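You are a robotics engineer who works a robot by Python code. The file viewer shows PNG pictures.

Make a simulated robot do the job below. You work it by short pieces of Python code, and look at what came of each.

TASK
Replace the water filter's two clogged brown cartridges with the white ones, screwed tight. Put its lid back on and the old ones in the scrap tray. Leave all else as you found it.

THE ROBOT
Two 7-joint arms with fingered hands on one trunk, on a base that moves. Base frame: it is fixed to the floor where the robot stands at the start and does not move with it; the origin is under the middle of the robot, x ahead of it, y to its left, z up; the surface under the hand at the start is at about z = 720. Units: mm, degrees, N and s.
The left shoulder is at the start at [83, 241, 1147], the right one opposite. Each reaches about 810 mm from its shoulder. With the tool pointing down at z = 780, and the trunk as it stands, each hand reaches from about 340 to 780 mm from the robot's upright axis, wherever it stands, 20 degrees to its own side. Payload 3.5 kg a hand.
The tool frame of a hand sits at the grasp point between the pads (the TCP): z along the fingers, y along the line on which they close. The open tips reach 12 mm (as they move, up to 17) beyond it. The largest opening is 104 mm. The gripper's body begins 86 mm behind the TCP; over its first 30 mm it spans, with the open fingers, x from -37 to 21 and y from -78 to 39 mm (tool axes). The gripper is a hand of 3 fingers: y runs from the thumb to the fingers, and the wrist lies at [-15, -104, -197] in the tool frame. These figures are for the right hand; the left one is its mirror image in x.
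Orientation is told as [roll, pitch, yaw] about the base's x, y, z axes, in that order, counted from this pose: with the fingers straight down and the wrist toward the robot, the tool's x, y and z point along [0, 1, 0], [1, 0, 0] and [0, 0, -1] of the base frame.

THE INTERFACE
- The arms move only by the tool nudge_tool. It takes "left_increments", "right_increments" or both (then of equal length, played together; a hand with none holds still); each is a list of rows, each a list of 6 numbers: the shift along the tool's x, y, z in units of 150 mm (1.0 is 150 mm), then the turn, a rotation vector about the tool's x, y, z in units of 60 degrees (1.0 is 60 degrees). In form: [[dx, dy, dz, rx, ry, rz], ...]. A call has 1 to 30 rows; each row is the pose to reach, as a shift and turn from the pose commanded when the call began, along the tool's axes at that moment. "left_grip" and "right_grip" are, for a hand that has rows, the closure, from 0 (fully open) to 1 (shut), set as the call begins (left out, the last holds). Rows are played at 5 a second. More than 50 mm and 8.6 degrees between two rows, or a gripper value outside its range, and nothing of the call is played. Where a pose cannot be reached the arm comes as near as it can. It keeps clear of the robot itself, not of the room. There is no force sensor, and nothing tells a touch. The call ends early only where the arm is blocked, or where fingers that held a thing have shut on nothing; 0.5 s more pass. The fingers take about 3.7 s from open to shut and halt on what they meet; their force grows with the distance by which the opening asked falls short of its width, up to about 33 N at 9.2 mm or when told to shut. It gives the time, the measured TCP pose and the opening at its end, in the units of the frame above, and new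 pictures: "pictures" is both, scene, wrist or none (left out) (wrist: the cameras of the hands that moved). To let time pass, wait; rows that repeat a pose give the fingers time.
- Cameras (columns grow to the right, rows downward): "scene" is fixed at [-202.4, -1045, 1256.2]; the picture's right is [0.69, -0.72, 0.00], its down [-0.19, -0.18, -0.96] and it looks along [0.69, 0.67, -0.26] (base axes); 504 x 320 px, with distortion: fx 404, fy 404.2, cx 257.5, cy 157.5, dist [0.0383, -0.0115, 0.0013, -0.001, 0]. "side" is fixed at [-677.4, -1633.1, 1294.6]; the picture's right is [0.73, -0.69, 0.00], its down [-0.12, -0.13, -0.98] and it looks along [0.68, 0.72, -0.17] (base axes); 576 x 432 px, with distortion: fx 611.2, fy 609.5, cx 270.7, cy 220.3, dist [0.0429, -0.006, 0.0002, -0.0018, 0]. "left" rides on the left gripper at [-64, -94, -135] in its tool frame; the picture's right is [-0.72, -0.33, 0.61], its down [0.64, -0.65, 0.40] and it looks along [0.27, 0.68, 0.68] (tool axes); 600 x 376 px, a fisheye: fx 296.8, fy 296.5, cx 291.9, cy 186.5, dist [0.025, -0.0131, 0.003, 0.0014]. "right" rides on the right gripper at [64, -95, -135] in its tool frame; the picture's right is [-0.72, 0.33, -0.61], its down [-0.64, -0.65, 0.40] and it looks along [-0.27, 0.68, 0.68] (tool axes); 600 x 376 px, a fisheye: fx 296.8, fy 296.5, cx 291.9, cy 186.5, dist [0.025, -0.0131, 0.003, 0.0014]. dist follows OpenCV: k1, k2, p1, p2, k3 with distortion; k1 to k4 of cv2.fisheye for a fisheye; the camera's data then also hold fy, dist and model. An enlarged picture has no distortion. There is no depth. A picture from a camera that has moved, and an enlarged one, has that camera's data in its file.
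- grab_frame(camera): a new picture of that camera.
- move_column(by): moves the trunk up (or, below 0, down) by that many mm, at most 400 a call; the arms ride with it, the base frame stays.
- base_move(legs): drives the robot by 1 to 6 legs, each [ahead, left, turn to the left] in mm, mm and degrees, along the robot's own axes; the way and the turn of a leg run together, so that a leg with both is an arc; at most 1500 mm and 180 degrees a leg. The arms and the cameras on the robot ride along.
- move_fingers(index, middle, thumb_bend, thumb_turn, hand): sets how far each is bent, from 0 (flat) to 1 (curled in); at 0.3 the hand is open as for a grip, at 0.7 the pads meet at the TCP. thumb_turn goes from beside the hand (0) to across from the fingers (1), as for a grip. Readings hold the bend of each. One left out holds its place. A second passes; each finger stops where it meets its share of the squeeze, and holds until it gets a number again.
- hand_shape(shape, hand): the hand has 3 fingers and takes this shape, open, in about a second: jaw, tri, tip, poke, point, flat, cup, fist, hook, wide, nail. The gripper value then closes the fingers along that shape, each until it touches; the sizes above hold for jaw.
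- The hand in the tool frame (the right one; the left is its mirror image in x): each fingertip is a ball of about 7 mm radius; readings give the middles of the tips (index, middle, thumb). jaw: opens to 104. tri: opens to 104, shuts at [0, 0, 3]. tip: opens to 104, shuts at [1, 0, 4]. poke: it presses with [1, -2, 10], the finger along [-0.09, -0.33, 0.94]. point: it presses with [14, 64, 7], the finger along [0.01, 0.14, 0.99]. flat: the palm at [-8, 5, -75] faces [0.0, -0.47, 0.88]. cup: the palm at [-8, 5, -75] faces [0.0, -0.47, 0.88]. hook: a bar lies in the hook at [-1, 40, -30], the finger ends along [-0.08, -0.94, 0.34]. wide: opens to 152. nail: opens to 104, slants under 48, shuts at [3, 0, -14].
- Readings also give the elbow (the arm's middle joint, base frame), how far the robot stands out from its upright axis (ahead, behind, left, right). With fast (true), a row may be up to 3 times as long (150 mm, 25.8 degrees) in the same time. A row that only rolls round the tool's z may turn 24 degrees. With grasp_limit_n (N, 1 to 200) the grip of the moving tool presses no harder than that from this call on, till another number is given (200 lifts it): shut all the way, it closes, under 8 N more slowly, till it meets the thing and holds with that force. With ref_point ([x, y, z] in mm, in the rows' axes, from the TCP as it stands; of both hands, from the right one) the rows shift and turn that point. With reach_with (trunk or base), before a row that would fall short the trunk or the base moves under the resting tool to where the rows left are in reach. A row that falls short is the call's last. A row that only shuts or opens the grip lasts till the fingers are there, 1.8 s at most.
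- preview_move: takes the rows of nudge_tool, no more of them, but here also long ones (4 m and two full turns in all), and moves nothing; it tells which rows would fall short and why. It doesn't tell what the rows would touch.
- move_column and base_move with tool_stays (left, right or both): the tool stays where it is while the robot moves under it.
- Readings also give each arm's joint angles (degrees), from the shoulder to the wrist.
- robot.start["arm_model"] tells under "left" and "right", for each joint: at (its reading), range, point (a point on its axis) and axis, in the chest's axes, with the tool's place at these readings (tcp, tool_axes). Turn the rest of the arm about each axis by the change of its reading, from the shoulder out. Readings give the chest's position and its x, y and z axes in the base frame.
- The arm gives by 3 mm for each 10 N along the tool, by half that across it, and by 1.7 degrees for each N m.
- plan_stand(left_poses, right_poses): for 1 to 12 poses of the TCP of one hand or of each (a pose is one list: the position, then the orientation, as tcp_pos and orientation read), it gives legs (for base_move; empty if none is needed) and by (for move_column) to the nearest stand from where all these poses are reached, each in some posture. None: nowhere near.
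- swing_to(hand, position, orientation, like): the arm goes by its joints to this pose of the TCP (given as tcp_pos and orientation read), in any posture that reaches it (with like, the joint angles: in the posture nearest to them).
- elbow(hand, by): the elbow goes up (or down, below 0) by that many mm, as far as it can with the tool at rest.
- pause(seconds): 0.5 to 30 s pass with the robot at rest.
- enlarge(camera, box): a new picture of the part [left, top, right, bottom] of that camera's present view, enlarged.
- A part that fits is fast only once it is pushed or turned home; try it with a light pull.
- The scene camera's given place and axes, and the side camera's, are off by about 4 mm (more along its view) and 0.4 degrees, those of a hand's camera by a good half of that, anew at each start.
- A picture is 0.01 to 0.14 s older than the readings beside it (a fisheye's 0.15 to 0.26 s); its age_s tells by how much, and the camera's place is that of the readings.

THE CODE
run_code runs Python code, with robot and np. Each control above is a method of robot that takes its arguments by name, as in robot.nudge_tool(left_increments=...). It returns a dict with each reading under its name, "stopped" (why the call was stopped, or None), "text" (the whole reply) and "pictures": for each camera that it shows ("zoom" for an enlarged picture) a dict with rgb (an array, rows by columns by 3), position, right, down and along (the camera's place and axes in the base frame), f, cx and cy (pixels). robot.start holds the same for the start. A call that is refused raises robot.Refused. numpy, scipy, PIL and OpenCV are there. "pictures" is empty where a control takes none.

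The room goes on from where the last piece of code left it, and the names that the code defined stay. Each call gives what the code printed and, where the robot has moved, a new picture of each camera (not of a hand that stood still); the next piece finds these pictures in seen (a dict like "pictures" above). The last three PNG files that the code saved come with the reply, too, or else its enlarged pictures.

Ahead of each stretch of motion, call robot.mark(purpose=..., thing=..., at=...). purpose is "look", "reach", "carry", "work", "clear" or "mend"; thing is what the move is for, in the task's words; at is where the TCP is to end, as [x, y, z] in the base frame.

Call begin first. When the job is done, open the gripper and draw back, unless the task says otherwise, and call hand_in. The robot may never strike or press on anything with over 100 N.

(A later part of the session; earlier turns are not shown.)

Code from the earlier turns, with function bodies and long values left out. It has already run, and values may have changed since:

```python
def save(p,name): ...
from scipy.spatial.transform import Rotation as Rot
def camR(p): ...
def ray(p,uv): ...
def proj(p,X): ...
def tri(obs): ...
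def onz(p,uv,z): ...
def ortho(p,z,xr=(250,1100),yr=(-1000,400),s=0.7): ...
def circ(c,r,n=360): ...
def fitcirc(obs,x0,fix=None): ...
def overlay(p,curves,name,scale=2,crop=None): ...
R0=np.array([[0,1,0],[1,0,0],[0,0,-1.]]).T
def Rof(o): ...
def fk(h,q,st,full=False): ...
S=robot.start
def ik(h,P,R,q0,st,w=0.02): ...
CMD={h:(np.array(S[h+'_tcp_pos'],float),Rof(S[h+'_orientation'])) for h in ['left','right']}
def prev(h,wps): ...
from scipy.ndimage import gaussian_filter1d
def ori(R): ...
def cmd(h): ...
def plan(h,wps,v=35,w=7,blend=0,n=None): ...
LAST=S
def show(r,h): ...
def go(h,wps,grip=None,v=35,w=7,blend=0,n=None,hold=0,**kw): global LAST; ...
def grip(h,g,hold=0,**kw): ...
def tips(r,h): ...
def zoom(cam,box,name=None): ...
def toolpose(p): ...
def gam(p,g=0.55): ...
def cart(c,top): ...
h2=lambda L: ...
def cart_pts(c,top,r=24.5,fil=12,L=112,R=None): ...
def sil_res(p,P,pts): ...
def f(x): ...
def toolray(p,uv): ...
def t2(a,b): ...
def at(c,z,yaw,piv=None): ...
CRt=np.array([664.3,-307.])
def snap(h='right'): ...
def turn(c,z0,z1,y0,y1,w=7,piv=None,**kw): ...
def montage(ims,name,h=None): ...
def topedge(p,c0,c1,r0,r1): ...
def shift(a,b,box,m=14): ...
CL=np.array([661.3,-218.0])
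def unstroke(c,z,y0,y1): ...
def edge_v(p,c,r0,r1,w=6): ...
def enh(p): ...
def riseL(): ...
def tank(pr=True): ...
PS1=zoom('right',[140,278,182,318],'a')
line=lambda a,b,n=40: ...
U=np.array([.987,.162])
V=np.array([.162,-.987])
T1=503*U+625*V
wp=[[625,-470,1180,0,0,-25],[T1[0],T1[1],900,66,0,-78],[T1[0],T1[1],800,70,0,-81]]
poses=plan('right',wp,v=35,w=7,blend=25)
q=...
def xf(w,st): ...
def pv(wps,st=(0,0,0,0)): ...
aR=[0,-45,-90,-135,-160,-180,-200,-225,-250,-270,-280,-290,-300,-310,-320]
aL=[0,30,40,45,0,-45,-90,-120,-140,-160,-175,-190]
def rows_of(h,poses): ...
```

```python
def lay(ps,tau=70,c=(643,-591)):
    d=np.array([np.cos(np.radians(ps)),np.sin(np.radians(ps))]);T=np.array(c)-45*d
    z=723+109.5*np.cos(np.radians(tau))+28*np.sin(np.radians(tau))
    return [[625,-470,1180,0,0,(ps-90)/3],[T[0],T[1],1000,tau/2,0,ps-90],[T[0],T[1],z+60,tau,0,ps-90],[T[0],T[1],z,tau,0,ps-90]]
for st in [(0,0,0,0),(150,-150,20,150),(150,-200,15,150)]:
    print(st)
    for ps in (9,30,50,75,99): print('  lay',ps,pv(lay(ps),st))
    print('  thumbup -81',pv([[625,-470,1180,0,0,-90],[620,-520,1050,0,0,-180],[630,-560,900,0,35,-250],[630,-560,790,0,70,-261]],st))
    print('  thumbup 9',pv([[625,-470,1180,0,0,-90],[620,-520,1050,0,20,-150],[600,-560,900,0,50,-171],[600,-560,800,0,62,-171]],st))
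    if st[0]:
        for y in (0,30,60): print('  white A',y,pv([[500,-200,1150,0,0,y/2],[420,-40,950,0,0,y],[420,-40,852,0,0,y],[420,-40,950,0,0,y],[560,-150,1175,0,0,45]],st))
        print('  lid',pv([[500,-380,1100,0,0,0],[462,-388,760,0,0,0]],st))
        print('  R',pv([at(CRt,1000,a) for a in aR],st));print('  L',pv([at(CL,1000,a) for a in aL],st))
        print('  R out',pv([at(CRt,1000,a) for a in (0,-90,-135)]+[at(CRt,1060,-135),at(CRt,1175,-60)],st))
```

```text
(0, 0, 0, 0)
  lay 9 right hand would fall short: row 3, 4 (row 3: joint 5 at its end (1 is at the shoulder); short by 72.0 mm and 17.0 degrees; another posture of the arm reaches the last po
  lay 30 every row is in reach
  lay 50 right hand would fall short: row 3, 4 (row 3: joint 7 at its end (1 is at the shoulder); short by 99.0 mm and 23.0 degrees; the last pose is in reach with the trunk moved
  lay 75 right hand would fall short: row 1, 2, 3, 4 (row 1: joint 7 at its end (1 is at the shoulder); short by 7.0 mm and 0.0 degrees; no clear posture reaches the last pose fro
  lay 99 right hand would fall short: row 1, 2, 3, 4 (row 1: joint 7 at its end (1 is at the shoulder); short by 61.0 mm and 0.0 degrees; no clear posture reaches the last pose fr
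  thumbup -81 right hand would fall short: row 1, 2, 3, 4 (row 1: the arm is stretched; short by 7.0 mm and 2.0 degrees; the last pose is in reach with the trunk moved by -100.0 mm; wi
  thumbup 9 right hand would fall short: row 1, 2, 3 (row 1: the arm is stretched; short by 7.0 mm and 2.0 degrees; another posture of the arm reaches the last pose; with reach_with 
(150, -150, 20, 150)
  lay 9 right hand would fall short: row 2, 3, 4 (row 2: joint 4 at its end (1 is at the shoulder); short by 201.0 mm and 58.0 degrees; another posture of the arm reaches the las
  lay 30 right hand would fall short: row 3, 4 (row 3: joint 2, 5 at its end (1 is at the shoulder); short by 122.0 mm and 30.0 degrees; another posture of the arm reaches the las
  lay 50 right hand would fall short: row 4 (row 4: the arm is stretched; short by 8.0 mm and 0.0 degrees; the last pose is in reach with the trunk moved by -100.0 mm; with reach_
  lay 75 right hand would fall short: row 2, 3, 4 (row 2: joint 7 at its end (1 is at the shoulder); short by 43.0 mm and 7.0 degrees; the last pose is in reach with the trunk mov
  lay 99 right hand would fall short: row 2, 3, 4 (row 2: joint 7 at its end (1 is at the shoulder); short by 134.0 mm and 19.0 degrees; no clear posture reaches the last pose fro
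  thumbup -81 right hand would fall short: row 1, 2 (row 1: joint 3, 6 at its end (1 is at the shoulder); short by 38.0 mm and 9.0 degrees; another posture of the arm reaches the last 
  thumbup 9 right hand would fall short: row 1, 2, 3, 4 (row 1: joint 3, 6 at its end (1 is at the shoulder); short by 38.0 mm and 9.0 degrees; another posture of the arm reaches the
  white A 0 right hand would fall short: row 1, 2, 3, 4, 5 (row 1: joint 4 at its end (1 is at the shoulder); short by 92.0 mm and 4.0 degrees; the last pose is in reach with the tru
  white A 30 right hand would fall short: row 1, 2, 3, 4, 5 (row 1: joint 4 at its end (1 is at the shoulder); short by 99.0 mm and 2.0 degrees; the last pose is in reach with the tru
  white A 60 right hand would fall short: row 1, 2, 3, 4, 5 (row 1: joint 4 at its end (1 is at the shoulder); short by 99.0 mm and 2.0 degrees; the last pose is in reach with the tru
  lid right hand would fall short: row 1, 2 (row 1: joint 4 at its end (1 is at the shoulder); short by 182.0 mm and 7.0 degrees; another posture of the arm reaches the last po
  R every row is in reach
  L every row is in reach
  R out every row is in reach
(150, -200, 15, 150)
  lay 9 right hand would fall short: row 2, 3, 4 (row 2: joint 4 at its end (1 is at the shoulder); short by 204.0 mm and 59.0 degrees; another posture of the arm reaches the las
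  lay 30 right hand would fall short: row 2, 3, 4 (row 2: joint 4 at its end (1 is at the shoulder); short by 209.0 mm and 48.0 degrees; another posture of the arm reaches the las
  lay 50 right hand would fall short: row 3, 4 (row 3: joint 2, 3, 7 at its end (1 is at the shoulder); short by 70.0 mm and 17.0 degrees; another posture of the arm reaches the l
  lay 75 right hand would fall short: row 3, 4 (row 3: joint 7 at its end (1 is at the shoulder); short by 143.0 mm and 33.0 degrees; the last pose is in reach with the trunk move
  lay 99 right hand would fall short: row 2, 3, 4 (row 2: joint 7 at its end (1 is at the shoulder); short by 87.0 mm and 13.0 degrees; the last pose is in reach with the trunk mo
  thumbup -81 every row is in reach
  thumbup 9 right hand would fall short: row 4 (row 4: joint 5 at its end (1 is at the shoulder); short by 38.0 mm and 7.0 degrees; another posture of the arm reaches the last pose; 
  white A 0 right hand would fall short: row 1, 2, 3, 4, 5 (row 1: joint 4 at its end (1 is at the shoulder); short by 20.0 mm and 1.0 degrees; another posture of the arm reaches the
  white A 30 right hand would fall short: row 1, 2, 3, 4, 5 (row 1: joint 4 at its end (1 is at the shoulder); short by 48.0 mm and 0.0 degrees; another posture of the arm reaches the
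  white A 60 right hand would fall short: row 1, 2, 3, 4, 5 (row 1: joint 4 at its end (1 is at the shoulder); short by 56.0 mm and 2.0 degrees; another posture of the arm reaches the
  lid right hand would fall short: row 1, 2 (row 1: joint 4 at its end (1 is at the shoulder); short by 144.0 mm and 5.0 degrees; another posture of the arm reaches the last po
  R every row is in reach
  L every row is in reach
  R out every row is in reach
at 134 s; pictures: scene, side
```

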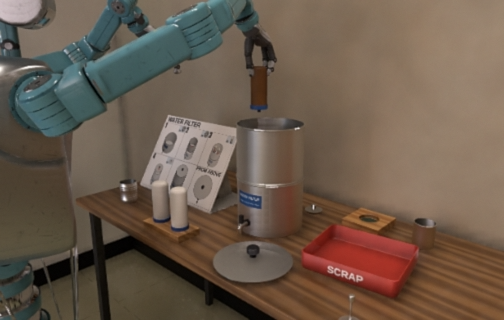

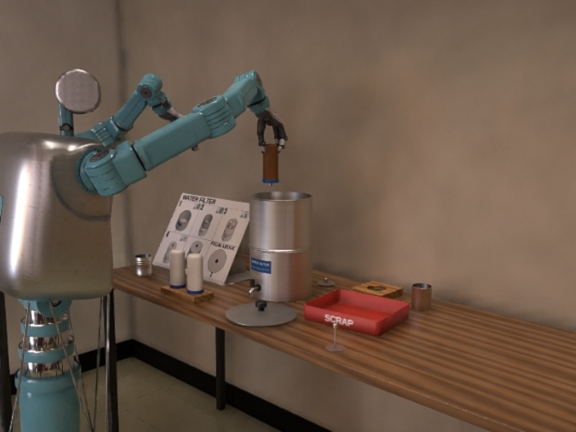

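```python
def Rtw(o): return Rot.from_rotvec(np.radians([o[0],o[1],0])).as_matrix()@Rof([0,0,o[2]])
def tilt(ps,tau): return [tau*np.sin(np.radians(ps)),-tau*np.cos(np.radians(ps))]
print(Rtw(tilt(9,70)+[-81])[:,2]*10)
def pv(wps,st=(0,0,0,0),sub=1):
    bx,by,hd,dz=st;Rz=Rot.from_euler('z',-hd,degrees=True).as_matrix();W=np.array(wps,float)
    W=np.vstack([W[:1]]+[np.linspace(a,b,sub+1)[1:] for a,b in zip(W[:-1],W[1:])])
    try: return robot.preview_move(right_increments=rows_of('right',[(Rz@(w[:3]-[bx,by,dz]),Rz@Rtw(w[3:])) for w in W]))['text'].split('\n')[0][:190].replace('right hand would fall short','X').replace(' (1 is at the shoulder)','')
    except robot.Refused as e: return 'REFUSED '+str(e)[:100]
def lay(ps,spin,T,tau=70):
    th=ps-spin;z=787
    return [[662,-216,1185,0,0,0],[660,-480,1180,0,0,th*.45],[640,T[1],1000,0,0,th*.9],[T[0],T[1],z+70]+tilt(ps,tau-10)+[th],[T[0],T[1],z]+tilt(ps,tau)+[th]]
for j4 in (11,144):
    pts=fk('right',[90,40,-70,j4,0,0,0],S,True)[2];print(j4,np.linalg.norm(pts[5]-pts[1]))
for st in [(140,-130,12,150),(140,-130,12,80),(150,-100,5,100)]:
    print(st)
    for ps,Ts in ((9,[503*U+630*V,503*U+735*V]),(-81,[495*U+672*V,580*U+672*V])):
        for spin in (90,120,240,265):
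            print('  ',ps,spin,[pv(lay(ps,spin,T),st,4) for T in Ts])
```

```text
[ 9.3  1.5 -3.4]
11 582.8295621249102
144 234.87475693861916
(140, -130, 12, 150)
   9 90 ['X: row 11, 12, 13, 14, 15, 16, 17 (row 11: joint 3, 5 at its end; short by 10.0 mm and 4.0 degrees; another posture of the arm reaches the la', 'X: row 11, 12, 13, 14, 15, 16, 17 (row 11: joint 5 at its end; short by 9.0 mm and 4.0 degrees; another posture of the arm reaches the last p']
   9 120 ['X: row 12, 13, 14, 15, 16, 17 (row 12: joint 3, 5 at its end; short by 5.0 mm and 2.0 degrees; another posture of the arm reaches the last po', 'X: row 12, 13, 14, 15, 16, 17 (row 12: joint 5 at its end; short by 5.0 mm and 2.0 degrees; another posture of the arm reaches the last pose;']
   9 240 ['every row is in reach', 'X: row 17 (row 17: the arm is stretched; short by 7.0 mm and 1.0 degrees; the last pose is in reach with the trunk moved by -100.0 mm; with reach_with the robot loo']
   9 265 ['every row is in reach', 'X: row 9, 15, 16, 17 (row 9: joint 6 at its end; short by 9.0 mm and 4.0 degrees; the last pose is in reach with the trunk moved by -150.0 mm']
   -81 90 ['X: row 16, 17 (row 16: the arm is stretched; short by 6.0 mm and 1.0 degrees; the last pose is in reach with the trunk moved by -100.0 mm; with reach_with the robot', 'X: row 13, 14, 15, 16, 17 (row 13: the arm is stretched; short by 14.0 mm and 5.0 degrees; the last pose is in reach with the trunk moved by -150.0 mm; with reach_w']
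   -81 120 ['every row is in reach', 'X: row 14, 15, 16, 17 (row 14: the arm is stretched; short by 5.0 mm and 1.0 degrees; the last pose is in reach with the trunk moved by -100.0 mm; with reach_with t']
   -81 240 ['X: row 12, 13, 14, 15, 16, 17 (row 12: joint 3, 7 at its end; short by 19.0 mm and 41.0 degrees; another posture of the arm reaches the last ', 'X: row 13, 14, 15, 16, 17 (row 13: joint 5, 7 at its end; short by 22.0 mm and 37.0 degrees; another posture of the arm reaches the last pose']
   -81 265 ['X: row 11, 12, 13, 14, 15, 16, 17 (row 11: joint 3, 7 at its end; short by 11.0 mm and 35.0 degrees; another posture of the arm reaches the l', 'X: row 11, 12, 13, 14, 15, 16, 17 (row 11: joint 3, 7 at its end; short by 17.0 mm and 60.0 degrees; another posture of the arm reaches the l']
(140, -130, 12, 80)
   9 90 ['X: row 12, 13, 14, 15, 16, 17 (row 12: joint 5 at its end; short by 36.0 mm and 15.0 degrees; another posture of the arm reaches the last pos', 'X: row 12, 13, 14, 15, 16, 17 (row 12: joint 5 at its end; short by 29.0 mm and 13.0 degrees; another posture of the arm reaches the last pos']
   9 120 ['X: row 13, 14, 15, 16, 17 (row 13: joint 5 at its end; short by 33.0 mm and 16.0 degrees; another posture of the arm reaches the last pose; w', 'X: row 13, 14, 15, 16, 17 (row 13: joint 3, 5 at its end; short by 23.0 mm and 10.0 degrees; another posture of the arm reaches the last pose']
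   9 240 ['every row is in reach', 'every row is in reach']
   9 265 ['X: row 6 (row 6: joint 3, 6 at its end; short by 17.0 mm and 11.0 degrees; another posture of the arm reaches the last pose; with reach_with ', 'X: row 6, 7, 8 (row 6: joint 3, 6 at its end; short by 45.0 mm and 21.0 degrees; another posture of the arm reaches the last pose; with reach']
   -81 90 ['every row is in reach', 'X: row 15, 16, 17 (row 15: the arm is stretched; short by 8.0 mm and 1.0 degrees; the last pose is in reach with the trunk moved by -100.0 mm; with reach_with the r']
   -81 120 ['every row is in reach', 'X: row 17 (row 17: the arm is stretched; short by 4.0 mm and 0.0 degrees; the last pose is in reach with the trunk moved by -100.0 mm; with reach_with the robot loo']
   -81 240 ['X: row 5, 6, 7, 13, 14, 15, 16, 17 (row 5: joint 3, 6 at its end; short by 31.0 mm and 16.0 degrees; another posture of the arm reaches the l', 'X: row 5, 6, 7, 13, 14, 15, 16, 17 (row 5: joint 3, 6 at its end; short by 31.0 mm and 16.0 degrees; another posture of the arm reaches the l']
   -81 265 ['X: row 5, 6, 7, 12, 13, 14, 15, 16, 17 (row 5: joint 3, 6 at its end; short by 43.0 mm and 25.0 degrees; another posture of the arm reaches t', 'X: row 5, 6, 7, 11, 12, 13, 14, 15, 16, 17 (row 5: joint 3, 6 at its end; short by 43.0 mm and 25.0 degrees; another posture of the arm reach']
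(150, -100, 5, 100)
   9 90 ['X: row 12, 13, 14, 15, 16, 17 (row 12: joint 5 at its end; short by 37.0 mm and 16.0 degrees; another posture of the arm reaches the last pos', 'X: row 12, 13, 14, 15, 16, 17 (row 12: joint 5 at its end; short by 31.0 mm and 14.0 degrees; another posture of the arm reaches the last pos']
   9 120 ['X: row 13, 14, 15, 16, 17 (row 13: joint 3, 5 at its end; short by 32.0 mm and 15.0 degrees; another posture of the arm reaches the last pose', 'X: row 13, 14, 15, 16, 17 (row 13: joint 3, 5 at its end; short by 27.0 mm and 12.0 degrees; another posture of the arm reaches the last pose']
   9 240 ['every row is in reach', 'X: row 9, 10 (row 9: joint 3, 6 at its end; short by 28.0 mm and 11.0 degrees; another posture of the arm reaches the last pose; with reach_w']
   9 265 ['every row is in reach', 'X: row 9, 10, 16, 17 (row 9: joint 3, 6 at its end; short by 54.0 mm and 25.0 degrees; the last pose is in reach with the trunk moved by -150']
   -81 90 ['every row is in reach', 'X: row 13, 14, 15, 16, 17 (row 13: the arm is stretched; short by 5.0 mm and 2.0 degrees; the last pose is in reach with the trunk moved by -150.0 mm; with reach_wi']
   -81 120 ['every row is in reach', 'X: row 15, 16, 17 (row 15: the arm is stretched; short by 8.0 mm and 1.0 degrees; the last pose is in reach with the trunk moved by -100.0 mm; with reach_with the r']
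   -81 240 ['X: row 6, 13, 14, 15, 16, 17 (row 6: joint 3, 6 at its end; short by 40.0 mm and 29.0 degrees; another posture of the arm reaches the last po', 'X: row 6, 13, 14, 15, 16, 17 (row 6: joint 3, 6 at its end; short by 39.0 mm and 29.0 degrees; another posture of the arm reaches the last po']
   -81 265 ['X: row 5, 6, 11, 12, 13, 14, 15, 16, 17 (row 5: joint 3, 6 at its end; short by 15.0 mm and 8.0 degrees; another posture of the arm reaches t', 'X: row 5, 6, 12, 13, 14, 15, 16, 17 (row 5: joint 3, 6 at its end; short by 15.0 mm and 8.0 degrees; another posture of the arm reaches the l']
at 134 s; pictures: scene, side
```

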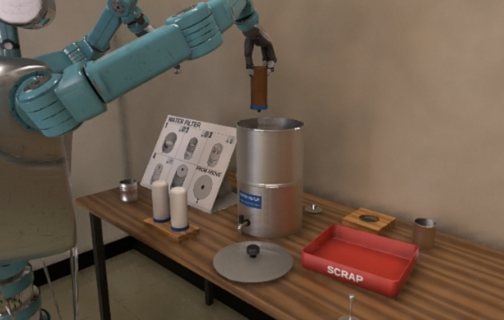

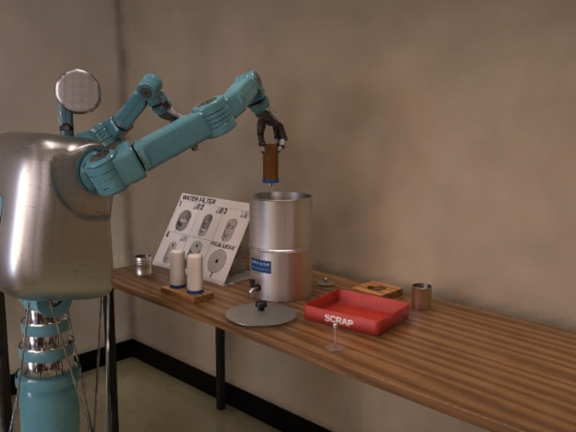

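```python
def lay(T,start,ps=9,spin=240,tau=70):
    th=ps-spin
    return [start,[660,-480,1175,0,0,(start[5]+th)*.5],[645,T[1],1000]+tilt(ps,20)+[th+15],[T[0],T[1],857]+tilt(ps,tau-8)+[th],[T[0],T[1],787]+tilt(ps,tau)+[th]]
TA=503*U+735*V;TB=503*U+635*V
for st in [(140,-130,12,110),(145,-140,10,125),(130,-140,15,125),(150,-120,5,130)]:
    print(st)
    print('  R',pv([at(CRt,1000,a) for a in aR],st));print('  L',pv([at(CL,1000,a) for a in aL],st))
    print('  layA',pv(lay(TA,[662,-216,1185,0,0,0]),st,4))
    print('  layB',pv([[662,-216,1185,0,0,0],at(CRt,1000,-135),at(CRt,1175,-135)]+lay(TB,at(CRt,1175,-135))[1:],st,3))
    print('  whiteA',pv([at(CL,1100,-60),[500,-120,1080,0,0,-60],[420,-40,950,0,0,-45],[420,-40,852,0,0,-45],[420,-40,1000,0,0,-45],[520,-120,1175,0,0,-30],at(CL,1175,30),at(CL,1000,42)],st,3))
    print('  whiteB',pv([at(CL,1100,-60),[500,-150,1080,0,0,-80],[423,-127,950,0,0,-60],[423,-127,852,0,0,-60],[423,-127,1000,0,0,-70],[520,-180,1175,0,0,-90],at(CRt,1175,-135),at(CRt,1000,-135)],st,3))
    print('  lid',pv([at(CRt,1100,-60),[600,-490,1080,0,0,-60],[540,-440,900,0,0,-30],[462,-388,800,0,0,0],[462,-388,760,0,0,0],[470,-400,830,0,0,0],[600,-490,1000,0,0,0],[640,-490,1110,0,0,0],[664,-263,1110,0,0,0]],st,3))
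```

```text
(140, -130, 12, 110)
  R X: row 14, 15 (row 14: joint 3, 7 at its end; short by 2.0 mm and 7.0 degrees; another posture of the arm reaches the last pose; with reach_w
  L every row is in reach
  layA every row is in reach
  layB X: row 10 (row 10: joint 3, 6 at its end; short by 49.0 mm and 13.0 degrees; another posture of the arm reaches the last pose; with reach_wit
  whiteA every row is in reach
  whiteB X: row 7, 8, 9, 10, 11, 12 (row 7: the arm would meet the robot's body; short by 20.0 mm and 3.0 degrees; another posture of the arm reaches the last pose; with rea
  lid X: row 6, 7, 8, 9, 10, 11, 12, 13, 14, 15, 16, 17, 18 (row 6: joint 4 at its end; short by 54.0 mm and 8.0 degrees; another posture of the ar
(145, -140, 10, 125)
  R X: row 14, 15 (row 14: joint 3, 7 at its end; short by 2.0 mm and 8.0 degrees; another posture of the arm reaches the last pose; with reach_w
  L every row is in reach
  layA every row is in reach
  layB every row is in reach
  whiteA every row is in reach
  whiteB X: row 7, 8, 9, 10, 11, 12 (row 7: the arm would meet the robot's body; short by 22.0 mm and 3.0 degrees; another posture of the arm reaches the last pose; with rea
  lid X: row 7, 8, 9, 10, 11, 12, 13, 14, 15, 16, 17, 18 (row 7: joint 3, 5 at its end; short by 6.0 mm and 1.0 degrees; another posture of the arm
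(130, -140, 15, 125)
  R X: row 14, 15 (row 14: joint 3, 7 at its end; short by 2.0 mm and 8.0 degrees; another posture of the arm reaches the last pose; with reach_w
  L every row is in reach
  layA every row is in reach
  layB X: row 10 (row 10: joint 3, 6 at its end; short by 29.0 mm and 8.0 degrees; another posture of the arm reaches the last pose; with reach_with
  whiteA every row is in reach
  whiteB every row is in reach
  lid X: row 6, 7, 8, 9, 10, 11, 12, 13, 14, 15, 16, 17, 18 (row 6: joint 4 at its end; short by 33.0 mm and 5.0 degrees; another posture of the ar
(150, -120, 5, 130)
  R X: row 14, 15 (row 14: joint 3, 7 at its end; short by 1.0 mm and 5.0 degrees; another posture of the arm reaches the last pose; with reach_w
  L every row is in reach
  layA every row is in reach
  layB every row is in reach
  whiteA X: row 7, 8, 9, 10, 11, 12, 13, 14, 15 (row 7: the arm would meet the robot's body; short by 49.0 mm and 4.0 degrees; another posture of the arm reaches the last po
  whiteB X: row 7, 8, 9, 10, 11, 12, 13 (row 7: the arm would meet the robot's body; short by 41.0 mm and 5.0 degrees; another posture of the arm reaches the last pose; with
  lid X: row 8, 9, 10, 11, 12, 13, 14, 15, 16, 17, 18 (row 8: joint 3, 5 at its end; short by 46.0 mm and 10.0 degrees; another posture of the arm
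at 134 s; pictures: scene, side
```

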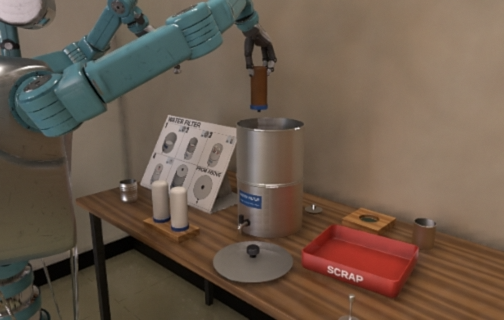

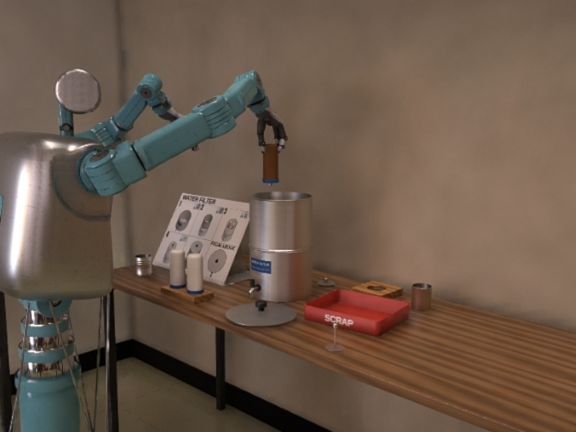

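```python
robot.mark(purpose='carry',thing='left brown cartridge',at=[float(TA[0]),float(TA[1]),787])
r=robot.move_column(by=130,tool_stays='right');print(r['text'])
assert not r['stopped'] and abs(r['chest position'][0]-63)<15
r=robot.base_move(legs=[[120,-154,12.6]],tool_stays='right');print(r['text']);LAST=r
```

```text
time_s: 136.3
left_tcp_pos: [522.1, 72.7, 1310.2]
left_orientation: [0.0, 0.0, 0.0]
left_opening: 103.7
left_shape: jaw
left_bend: [0.3, 0.3, 0.3, 0.97]
left_fingertips: [[-5.9, 57.5, 2.5], [11.9, 58.7, 4.4], [0.0, -58.9, 1.9]]
left_joint angles: [99.5, 12.9, -50.4, 86.9, 53.6, -115.0, 54.6]
left_elbow: [344.2, 289.3, 1322.9]
right_tcp_pos: [662.7, -214.6, 1184.0]
right_orientation: [0.2, 0.1, 0.2]
right_opening: 34.2
right_shape: jaw
right_bend: [0.54, 0.54, 0.55, 1.0]
right_fingertips: [[5.8, 26.2, 4.3], [-11.4, 26.7, 3.5], [-0.1, -27.0, 2.4]]
right_joint angles: [113.8, 29.0, -105.7, 65.0, -94.3, 61.6, -140.9]
right_elbow: [310.3, -361.9, 1361.3]
trunk travel left (down, up): [-375.0, 379.0]
robot x, y, heading: [-2.1, -1.2, 0.4]
stands out: [724.0, 240.0, 359.0, 435.0]
chest position: [28.0, -0.7, 1281.2]
chest axes: [[0.9971, 0.0, -0.0761], [0.0, 1.0, 0.0001], [0.0761, -0.0001, 0.9971]]
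Traceback (most recent call last):
  File "code44", line 3, in <module>
    assert not r['stopped'] and abs(r['chest position'][0]-63)<15
           ^^^^^^^^^^^^^^^^^^^^^^^^^^^^^^^^^^^^^^^^^^^^^^^^^^^^^^
AssertionError
at 136 s; pictures: scene, left, side
```

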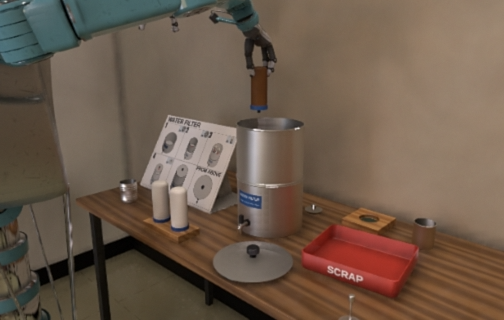

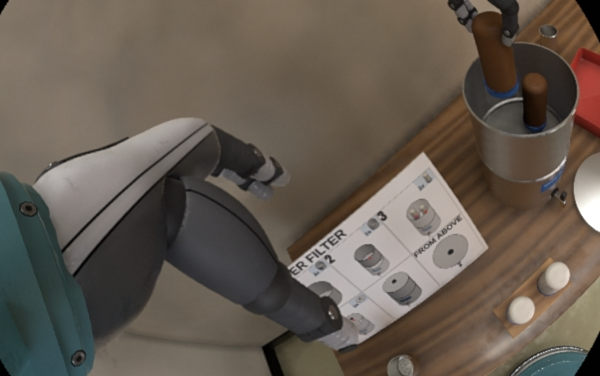

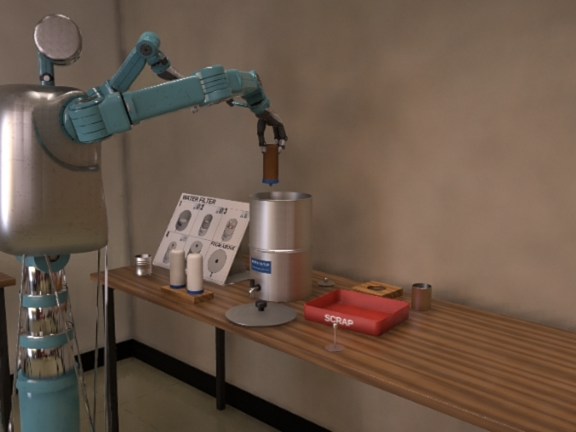

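```python
LAST=r
PLup=seen['left'];PLupz=zoom('left',[455,0,590,150])
CMD['right']=(np.array(r['right_tcp_pos'])+[0,0,.5],Rof([0,0,0]))
def allpv(st):
    print(st)
    print('  R',pv([at(CRt,1000,a) for a in aR],st)[:80]);print('  L',pv([at(CL,1000,a) for a in aL],st)[:80])
    print('  layA',pv(lay(TA,[662,-216,1185,0,0,0]),st,4)[:110])
    print('  layB',pv([[662,-216,1185,0,0,0],at(CRt,1000,-135),at(CRt,1175,-135)]+lay(TB,at(CRt,1175,-135))[1:],st,3)[:110])
    print('  whiteA',pv([at(CL,1100,-60),[500,-120,1080,0,0,-60],[420,-40,950,0,0,-45],[420,-40,852,0,0,-45],[420,-40,1000,0,0,-45],[520,-120,1175,0,0,-30],at(CL,1175,30),at(CL,1000,42)],st,3)[:110])
    print('  whiteB',pv([at(CL,1100,-60),[500,-150,1080,0,0,-80],[423,-127,950,0,0,-80],[423,-127,852,0,0,-80],[423,-127,1000,0,0,-80],[520,-180,1175,0,0,-90],at(CRt,1175,-135),at(CRt,1000,-135)],st,3)[:110])
    for th in (-130,-200): print('  lid',pv([at(CRt,1100,-100),at(CRt,1100,th),[550,-470,1080,0,0,th],[500,-430,900,0,0,th],[462,-388,800,0,0,th],[462,-388,760,0,0,th],[470,-400,830,0,0,th],[540,-460,1000,0,0,th],[560,-470,1110,0,0,th],[664,-263,1110,0,0,th]],st,3)[:110])
for st in [(150,-140,17,0),(150,-160,20,0),(155,-130,13,0)]: allpv(st)
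overlay(seen['side'],[line([0,0,200],[0,0,1200]),circ([0,0,720],150,60),circ([0,0,720],195,60)],'b.png',3,crop=(0,180,260,432))
zoom('left',[520,320,600,376],'c');
```

```text
(150, -140, 17, 0)
  R X: row 14, 15 (row 14: joint 3, 7 at its end; short by 2.0 mm and 8.0 degrees; a
  L every row is in reach
  layA every row is in reach
  layB X: row 10 (row 10: joint 3, 6 at its end; short by 30.0 mm and 8.0 degrees; another posture of the arm reaches
  whiteA every row is in reach
  whiteB every row is in reach
  lid every row is in reach
  lid every row is in reach
(150, -160, 20, 0)
  R every row is in reach
  L every row is in reach
  layA every row is in reach
  layB X: row 10, 18, 19 (row 10: joint 3, 6 at its end; short by 28.0 mm and 8.0 degrees; another posture of the arm
  whiteA every row is in reach
  whiteB every row is in reach
  lid every row is in reach
  lid every row is in reach
(155, -130, 13, 0)
  R X: row 14, 15 (row 14: joint 3, 7 at its end; short by 1.0 mm and 6.0 degrees; a
  L every row is in reach
  layA every row is in reach
  layB X: row 10 (row 10: joint 3, 6 at its end; short by 20.0 mm and 5.0 degrees; another posture of the arm reaches
  whiteA every row is in reach
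  whiteB every row is in reach
  lid every row is in reach
  lid every row is in reach
at 136 s; pictures: scene, side, b.png, c.png
```

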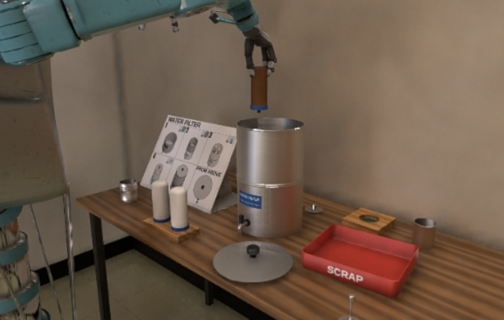

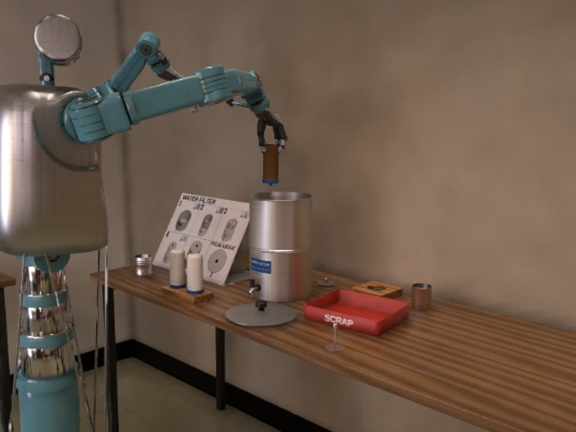

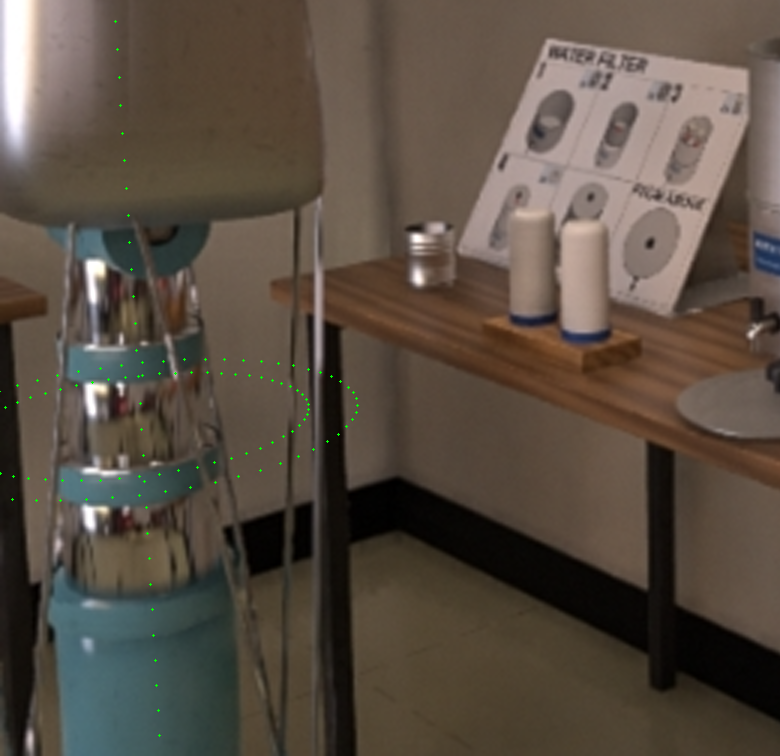

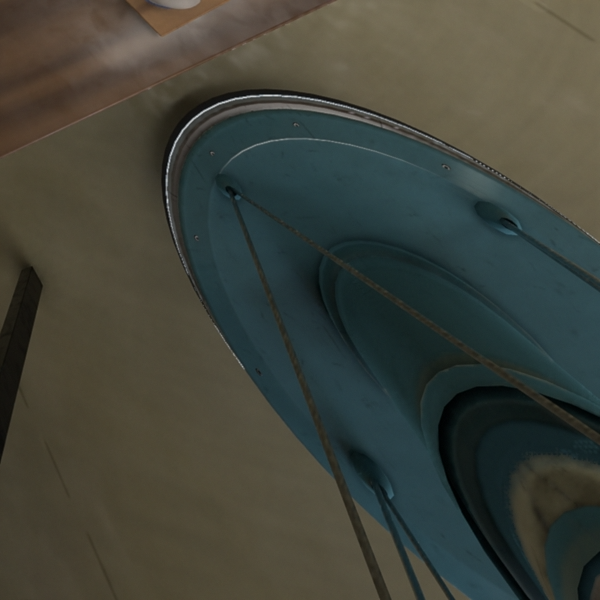

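```python
r=robot.base_move(legs=[[129,-160,16.6]],tool_stays='right');print(r['text']);LAST=r
tank();
```

```text
time_s: 141.3
left_tcp_pos: [626.2, 78.8, 1309.3]
left_orientation: [0.1, -0.1, 16.5]
left_opening: 103.7
left_shape: jaw
left_bend: [0.3, 0.3, 0.3, 0.97]
left_fingertips: [[-5.9, 57.5, 2.5], [11.9, 58.7, 4.4], [0.0, -58.9, 1.9]]
left_joint angles: [99.6, 12.8, -50.4, 86.9, 53.6, -115.0, 54.6]
left_elbow: [392.2, 230.7, 1325.6]
right_tcp_pos: [659.0, -214.3, 1184.7]
right_orientation: [0.0, -0.2, 0.2]
right_opening: 34.2
right_shape: jaw
right_bend: [0.54, 0.54, 0.55, 1.0]
right_fingertips: [[5.8, 26.2, 4.3], [-12.2, 27.6, 3.9], [-0.1, -27.0, 2.4]]
right_joint angles: [129.2, 48.7, -109.8, 121.3, -104.3, 82.4, -91.7]
right_elbow: [500.4, -503.0, 1397.5]
trunk travel left (down, up): [-374.0, 380.0]
robot x, y, heading: [146.1, -142.9, 16.6]
stands out: [598.0, 240.0, 358.0, 519.0]
chest position: [174.5, -131.8, 1279.7]
chest axes: [[0.9554, 0.2853, -0.0764], [-0.2861, 0.9582, 0.0001], [0.0732, 0.0217, 0.9971]]
tank px(~mm) rimR,rimL,label,tap [-1.6 -0.1] [-1.8 -0.4] [-0.1  0. ] [-0.  0.]
at 141 s; pictures: scene, left, side, 358_zoom.png
```

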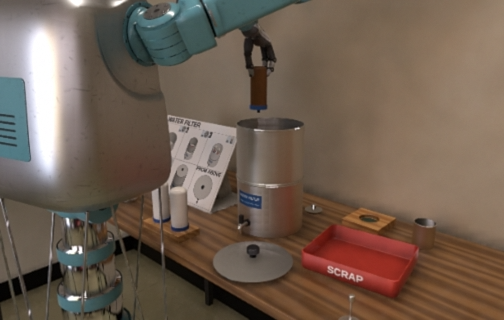

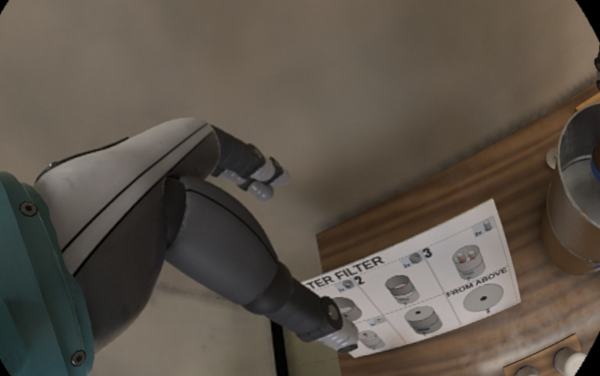

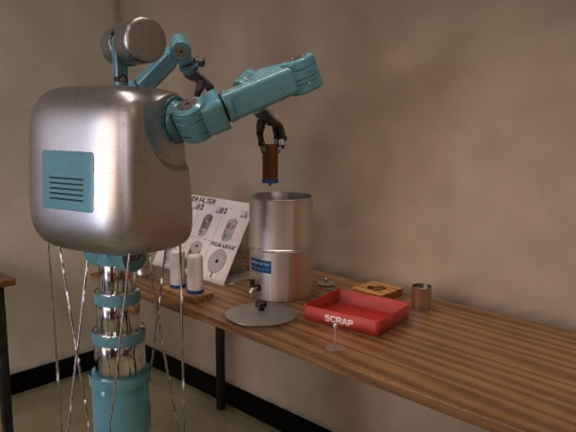

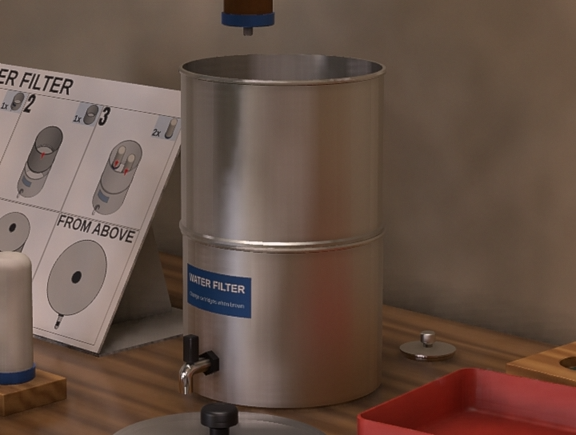

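```python
PH2=zoom('right',[150,85,400,365]);PS2=zoom('right',[140,278,182,318]);tp=toolpose(PH2);print(tp)
CV={'right':(tp+np.r_[r['right_tcp_pos'],r['right_orientation']])/2+[0,0,.7,0,0,0],'left':np.r_[r['left_tcp_pos'],0,0,r['left_orientation'][2]]}
def setc(h,x):
    CV[h]=np.array(x,float);CMD[h]=(CV[h][:3].copy(),Rtw(CV[h][3:]))
for h in CV:setc(h,CV[h])
def cmd(h): return CV[h].copy()
def tw(R,near):
    M=R@R0.T;z=M[:,2];ax=np.cross([0,0,1],z);s=np.linalg.norm(ax);v=ax/max(s,1e-12)*np.arctan2(s,z[2])
    Y=Rot.from_rotvec(v).as_matrix().T@M;th=np.degrees(np.arctan2(Y[1,0],Y[0,0]));th+=360*np.round((near-th)/360)
    return np.r_[np.degrees(v[:2]),th]
def meas(r,h='right'): return np.r_[r[h+'_tcp_pos'],tw(Rof(r[h+'_orientation']),CV[h][5])]
def plan(h,wps,v=35,w=7,blend=0,n=None):
    W=np.array([cmd(h)]+[list(x) for x in wps],float)
    L=np.maximum(np.linalg.norm(np.diff(W[:,:3],axis=0),axis=1)/v,np.linalg.norm(np.diff(W[:,3:],axis=0),axis=1)/w)+1e-6
    s=np.r_[0,np.cumsum(L)];N=600;u=np.linspace(0,s[-1],N)
    D=np.array([np.interp(u,s,W[:,k]) for k in range(6)]).T
    if blend and len(wps)>1:
        sg=blend/v/s[-1]*N;pad=min(int(4*sg)+1,N-1)
        E=np.r_[2*D[0]-D[pad:0:-1],D,2*D[-1]-D[-2:-pad-2:-1]];D=gaussian_filter1d(E,sg,axis=0,mode='nearest')[pad:pad+N];D[-1]=W[-1]
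    if n is None: n=max(1,int(np.ceil(s[-1]+(1.0 if s[-1]>1.5 else 0))))
    st=np.ones(n)
    if n>2: st[0]=.55;st[-1]=.45
    t=np.cumsum(st)/st.sum()*s[-1]
    return np.array([np.interp(t,u,D[:,k]) for k in range(6)]).T
PR=lambda X:[(x[:3],Rtw(x[3:])) for x in X]
def show(r,h):
    print(h,'t',r['time_s'],'cmd',cmd(h),'err',meas(r,h)-cmd(h),'open',r[h+'_opening'],'tips',np.array(r[h+'_fingertips'])[:,:2].ravel(),'q',np.round(r[h+'_joint angles']).astype(int))
def play(XS,grips={},**kw):
    global LAST
    n=len(list(XS.values())[0]);k=int(np.ceil(n/30))
    for idx in np.array_split(np.arange(n),k):
        a={h+'_increments':rows_of(h,PR(X[idx])) for h,X in XS.items()}
        for h,g in grips.items():
            if g is not None:a[h+'_grip']=float(g)
        r=robot.nudge_tool(**a,**kw);LAST=r
        if r['stopped']:
            print(r['text'])
            for h in XS:setc(h,meas(r,h))
            raise RuntimeError('stopped: '+str(r['stopped']))
        for h,X in XS.items():setc(h,X[idx[-1]])
    for h in XS:show(r,h)
    return r
def go(h,wps,grip=None,v=35,w=7,blend=0,n=None,hold=0,**kw):
    X=plan(h,wps,v,w,blend,n);X=np.vstack([X]+[X[-1:]]*hold);return play({h:X},{h:grip},**kw)
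def chk(h,X):
    X=np.array(X);X=X[np.unique(np.linspace(0,len(X)-1,min(30,len(X))).round().astype(int))]
    print(len(X),robot.preview_move(**{h+'_increments':rows_of(h,PR(X))})['text'].split('\n')[0])
th=-231
wp=[[655,-440,1178,0,0,-100],[650,-600,1020]+tilt(9,20)+[-200],[TA[0],TA[1],880]+tilt(9,62)+[th],[TA[0],TA[1],815]+tilt(9,70)+[th]]
XR=plan('right',wp,v=40,w=8.2,blend=30);print(len(XR));chk('right',XR)
XL=plan('left',[[685,115,1290,0,0,-28]],n=14);chk('left',XL)
q=np.array(LAST['right_joint angles'])
for i,x in enumerate(XR):
    R=Rtw(x[3:]);q,e=ik('right',x[:3],R,q,LAST);pts=fk('right',q,LAST,True)[2]
    if i%3==0 or i==len(XR)-1:print(x,'stem',x[:3]+R@[0,0,122],'cam',x[:3]+R@[64,-95,-135],'wrist',pts[5],'elb',pts[3],q.round().astype(int))
```

```text
[ 658.9 -214.5 1185.4    0.1   -0.1    0. ]
34
30 every row is in reach
14 every row is in reach
[ 658.8 -224.4 1185.4    0.    -0.2   -4.3] stem [ 659.1 -224.4 1063.4] cam [ 568.5 -153.5 1320.2] wrist [ 552.9 -231.7 1382.3] elb [ 498.1 -505.8 1396.3] [ 130   49 -110  122 -104   85  -88]
[ 657.8 -279.3 1183.5    0.    -0.1  -28.7] stem [ 658.1 -279.2 1061.5] cam [ 604.9 -177.6 1318.4] wrist [ 558.5 -242.5 1380.5] elb [ 492.1 -513.8 1397.6] [ 132   51 -113  122 -102   97  -70]
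[ 656.8 -334.1 1181.6    0.    -0.1  -53. ] stem [ 657.  -334.1 1059.6] cam [ 650.6 -219.7 1316.6] wrist [ 581.7 -259.8 1378.7] elb [ 487.5 -522.9 1394. ] [ 133   53 -116  118  -97  107  -54]
[ 655.9 -388.9 1179.8    0.    -0.   -77.3] stem [ 656.  -388.9 1057.8] cam [ 697.4 -282.2 1314.8] wrist [ 618.1 -290.4 1376.9] elb [ 481.7 -534.5 1387.8] [ 133   55 -120  111  -92  115  -41]
[ 654.9 -441.4 1172.9    0.1   -0.7 -101.6] stem [ 656.3 -441.2 1050.9] cam [ 735.1 -361.5 1309. ] wrist [ 658.9 -336.5 1370.3] elb [ 470.5 -541.7 1397.3] [ 139   56 -133  103  -85  115  -28]
[ 653.7 -480.8 1137.7    0.8   -5.  -125.5] stem [ 664.4 -479.1 1016.2] cam [ 748.7 -442.5 1282.2] wrist [ 684.5 -389.8 1339.7] elb [ 465.2 -560.2 1373.9] [ 137   61 -135   97  -81  113  -11]
[ 652.5 -518.9 1100.     1.5   -9.7 -149.3] stem [ 673.2 -515.7  979.8] cam [ 742.4 -529.4 1252.2] wrist [ 700.  -458.2 1310. ] elb [ 452.  -582.3 1348. ] [ 134   67 -137   90  -78  109    3]
[ 651.3 -557.1 1062.3    2.3  -14.5 -173.2] stem [ 681.8 -552.3  944.3] cam [ 716.6 -615.2 1216.3] wrist [ 700.7 -538.1 1279.6] elb [ 431.9 -603.9 1321.5] [ 132   75 -138   82  -74  102   13]
[ 649.4 -594.4 1023.2    3.2  -19.9 -196.6] stem [ 690.9 -587.8  908.7] cam [ 672.7 -690.7 1170. ] wrist [ 680.5 -621.3 1243. ] elb [ 405.5 -623.1 1294.6] [ 129   82 -138   75  -68   93   19]
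[ 635.9 -618.   962.8    5.8  -36.7 -212.7] stem [ 708.7 -606.4  865.6] cam [ 595.1 -736.8 1087.6] wrist [ 596.7 -683.1 1173.1] elb [ 325.8 -649.6 1235.1] [ 131  102 -137   81  -70   76   18]
[ 620.2 -638.1  896.5    8.9  -55.9 -226.8] stem [ 720.8 -622.1  829.5] cam [ 526.9 -768.8  971.1] wrist [ 508.3 -734.7 1064.4] elb [ 263.8 -633.6 1155.7] [ 142  121 -146   74  -63   65   -3]
[ 615.5 -644.   815.    11.   -69.1 -231. ] stem [ 728.8 -626.   773.3] cam [ 505.4 -777.1  853.7] wrist [ 467.6 -751.3  943.8] elb [ 290.4 -576.2 1071.4] [ 168  137 -147   46  -70   75  -30]
at 141 s; pictures: scene, side, 360_zoom.png, 361_zoom.png
```

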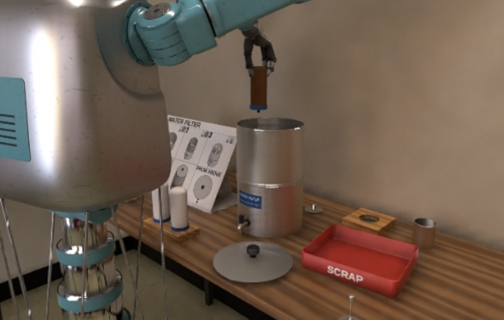

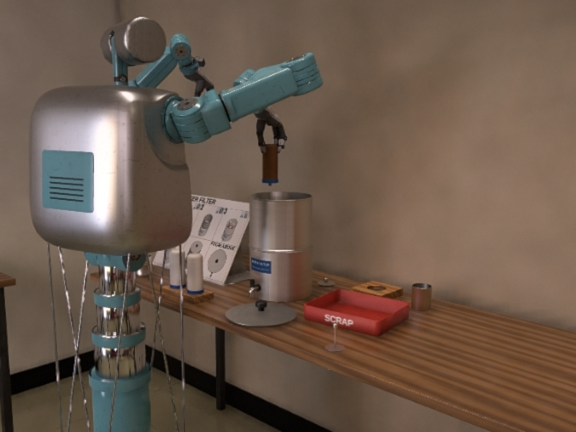

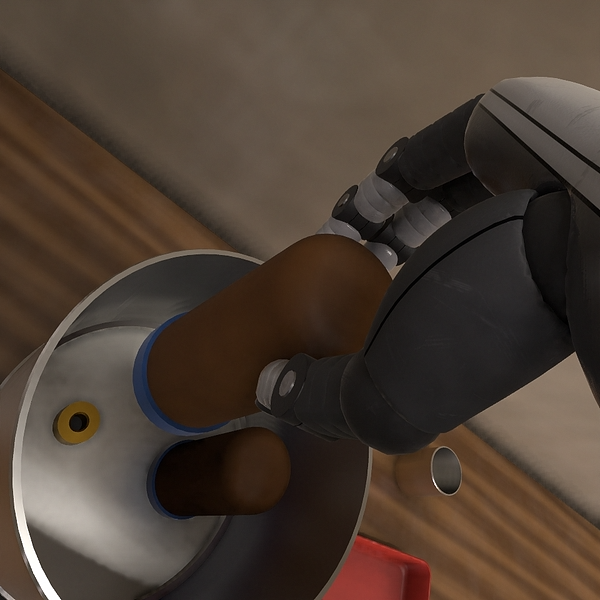

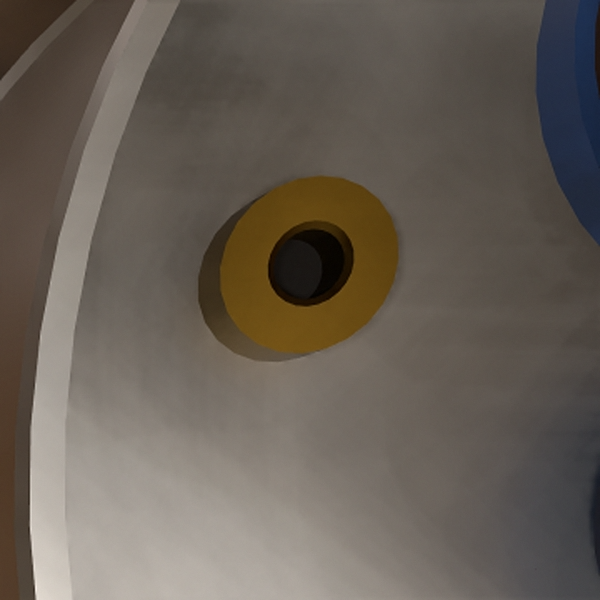

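```python
print(onz(PS2,(310,264),883))
XL=plan('left',[[685,115,1290,0,0,-28]],n=17);XL=np.vstack([XL]+[XL[-1:]]*(len(XR)-17))
r=play({'right':XR,'left':XL})
zoom('side',[290,225,430,350],'a');zoom('scene',[290,170,450,320],'b');
```

```text
[ 661.  -217.8  883. ]
right t 149.3 cmd [ 615.5 -644.   815.    11.   -69.1 -231. ] err [-2.  -0.6 -1.1  0.2  0.3  0.4] open 33.5 tips [  5.8  26.2 -11.4  27.3  -1.1 -28.3] q [  47   69 -143   46   66   73  -75]
left t 149.3 cmd [ 685.  115. 1290.    0.    0.  -28.] err [ 0.4  1.9 -0.1  0.   0.1  0.1] open 103.7 tips [ -5.9  57.5  11.9  58.7   0.  -58.9] q [100  17 -51  63  75 -91  -2]
at 149 s; pictures: scene, right, left, side, a.png, b.png
```

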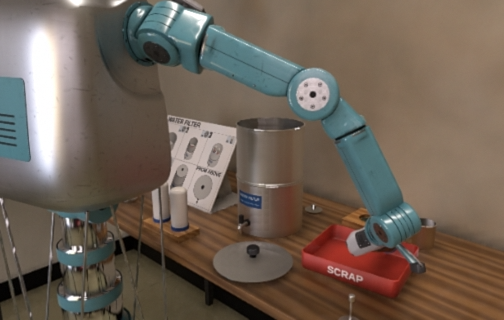

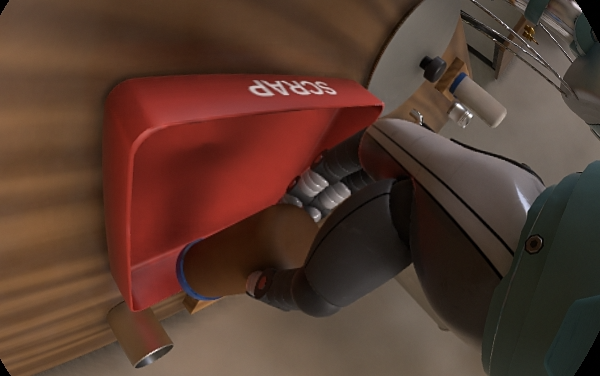

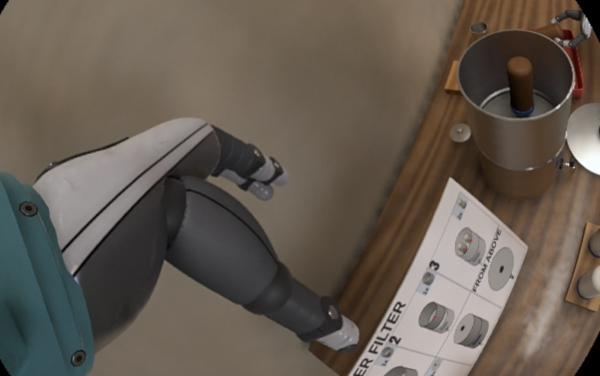

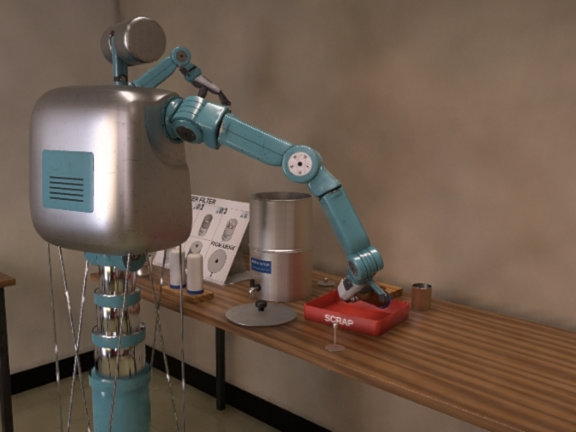

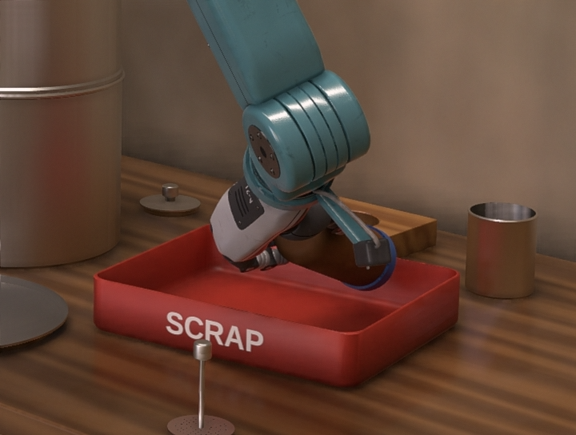

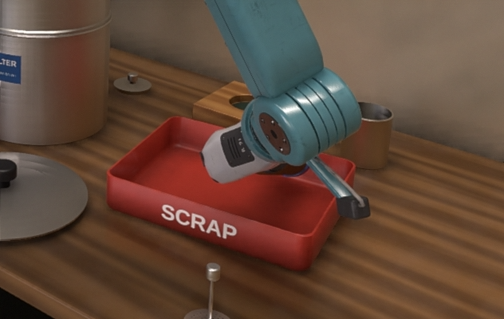

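```python
pr=seen['right']
for uv in [(160,301),(180,292),(132,200),(132,280),(200,118),(300,109)]:
    X=onz(pr,uv,765);print(uv,X,round(X[:2]@U),round(X[:2]@V))
m=meas(LAST);R=Rtw(m[3:])
for nm,t in [('stem',[-2,0,121.5]),('collar',[-2,0,109.5]),('idxPIP',[9,46,-34]),('idxMCP',[12,25,-75]),('idxDIP',[6,45,-9]),('thumb',[0,-50,-14])]:
    X=m[:3]+R@t;print(nm,X,round(X[:2]@U),round(X[:2]@V))
chk('right',plan('right',[[TA[0],TA[1],786]+tilt(9,70)+[th]],v=10))
```

```text
(160, 301) [ 759.1 -663.2  765. ] 642 778
(180, 292) [ 757.9 -639.9  765. ] 644 754
(132, 200) [ 609.7 -718.4  765. ] 485 808
(132, 280) [ 694.9 -703.2  765. ] 572 807
(200, 118) [ 562.6 -697.3  765. ] 442 779
(300, 109) [ 551.8 -627.9  765. ] 443 709
stem [ 726.5 -625.3  773.5] 616 735
collar [ 715.4 -627.1  777.7] 604 735
idxPIP [ 565.8 -616.7  796.6] 459 700
idxMCP [ 533.7 -641.8  818.3] 423 720
idxDIP [ 589.9 -612.1  790.9] 483 700
thumb [ 616.  -687.9  842.4] 497 779
4 every row is in reach
at 149 s; pictures: scene, side
```

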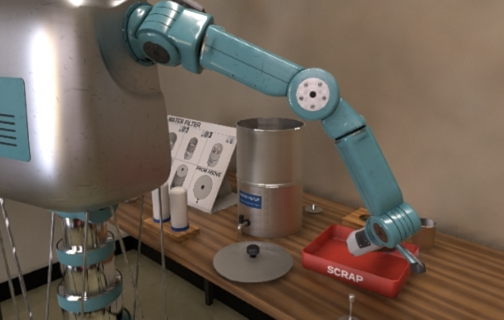

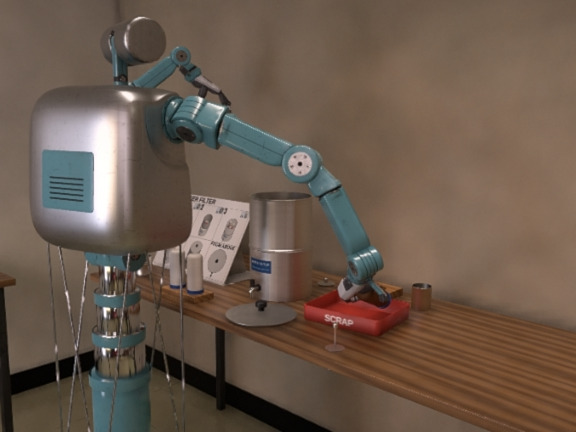

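```python
TA2=514*U+735*V
r=go('right',[[TA2[0],TA2[1],787]+tilt(9,68)+[th]],v=9)
save(snap(),'a.png')
robot.mark(purpose='clear',thing='left brown cartridge',at=[615,-644,880])
r=grip('right',0.32)
zoom('side',[290,245,430,350],'b');
```

```text
right t 150.8 cmd [ 626.4 -642.2  787.    10.6  -67.2 -231. ] err [-0.2 -1.   0.3 -0.2 -0.2 -0. ] open 33.5 tips [  5.8  26.2 -10.9  27.   -0.6 -27.7] q [  34   63 -129   32   61   73  -67]
right t 152.2 cmd [ 626.4 -642.2  787.    10.6  -67.2 -231. ] err [-0.9 -0.7 -0.4 -0.1  0.1 -0.3] open 70.2 tips [  6.   43.1 -11.4  42.9   0.1 -43.8] q [  34   62 -129   30   61   74  -66]
at 152 s; pictures: scene, right, side, a.png, b.png
```

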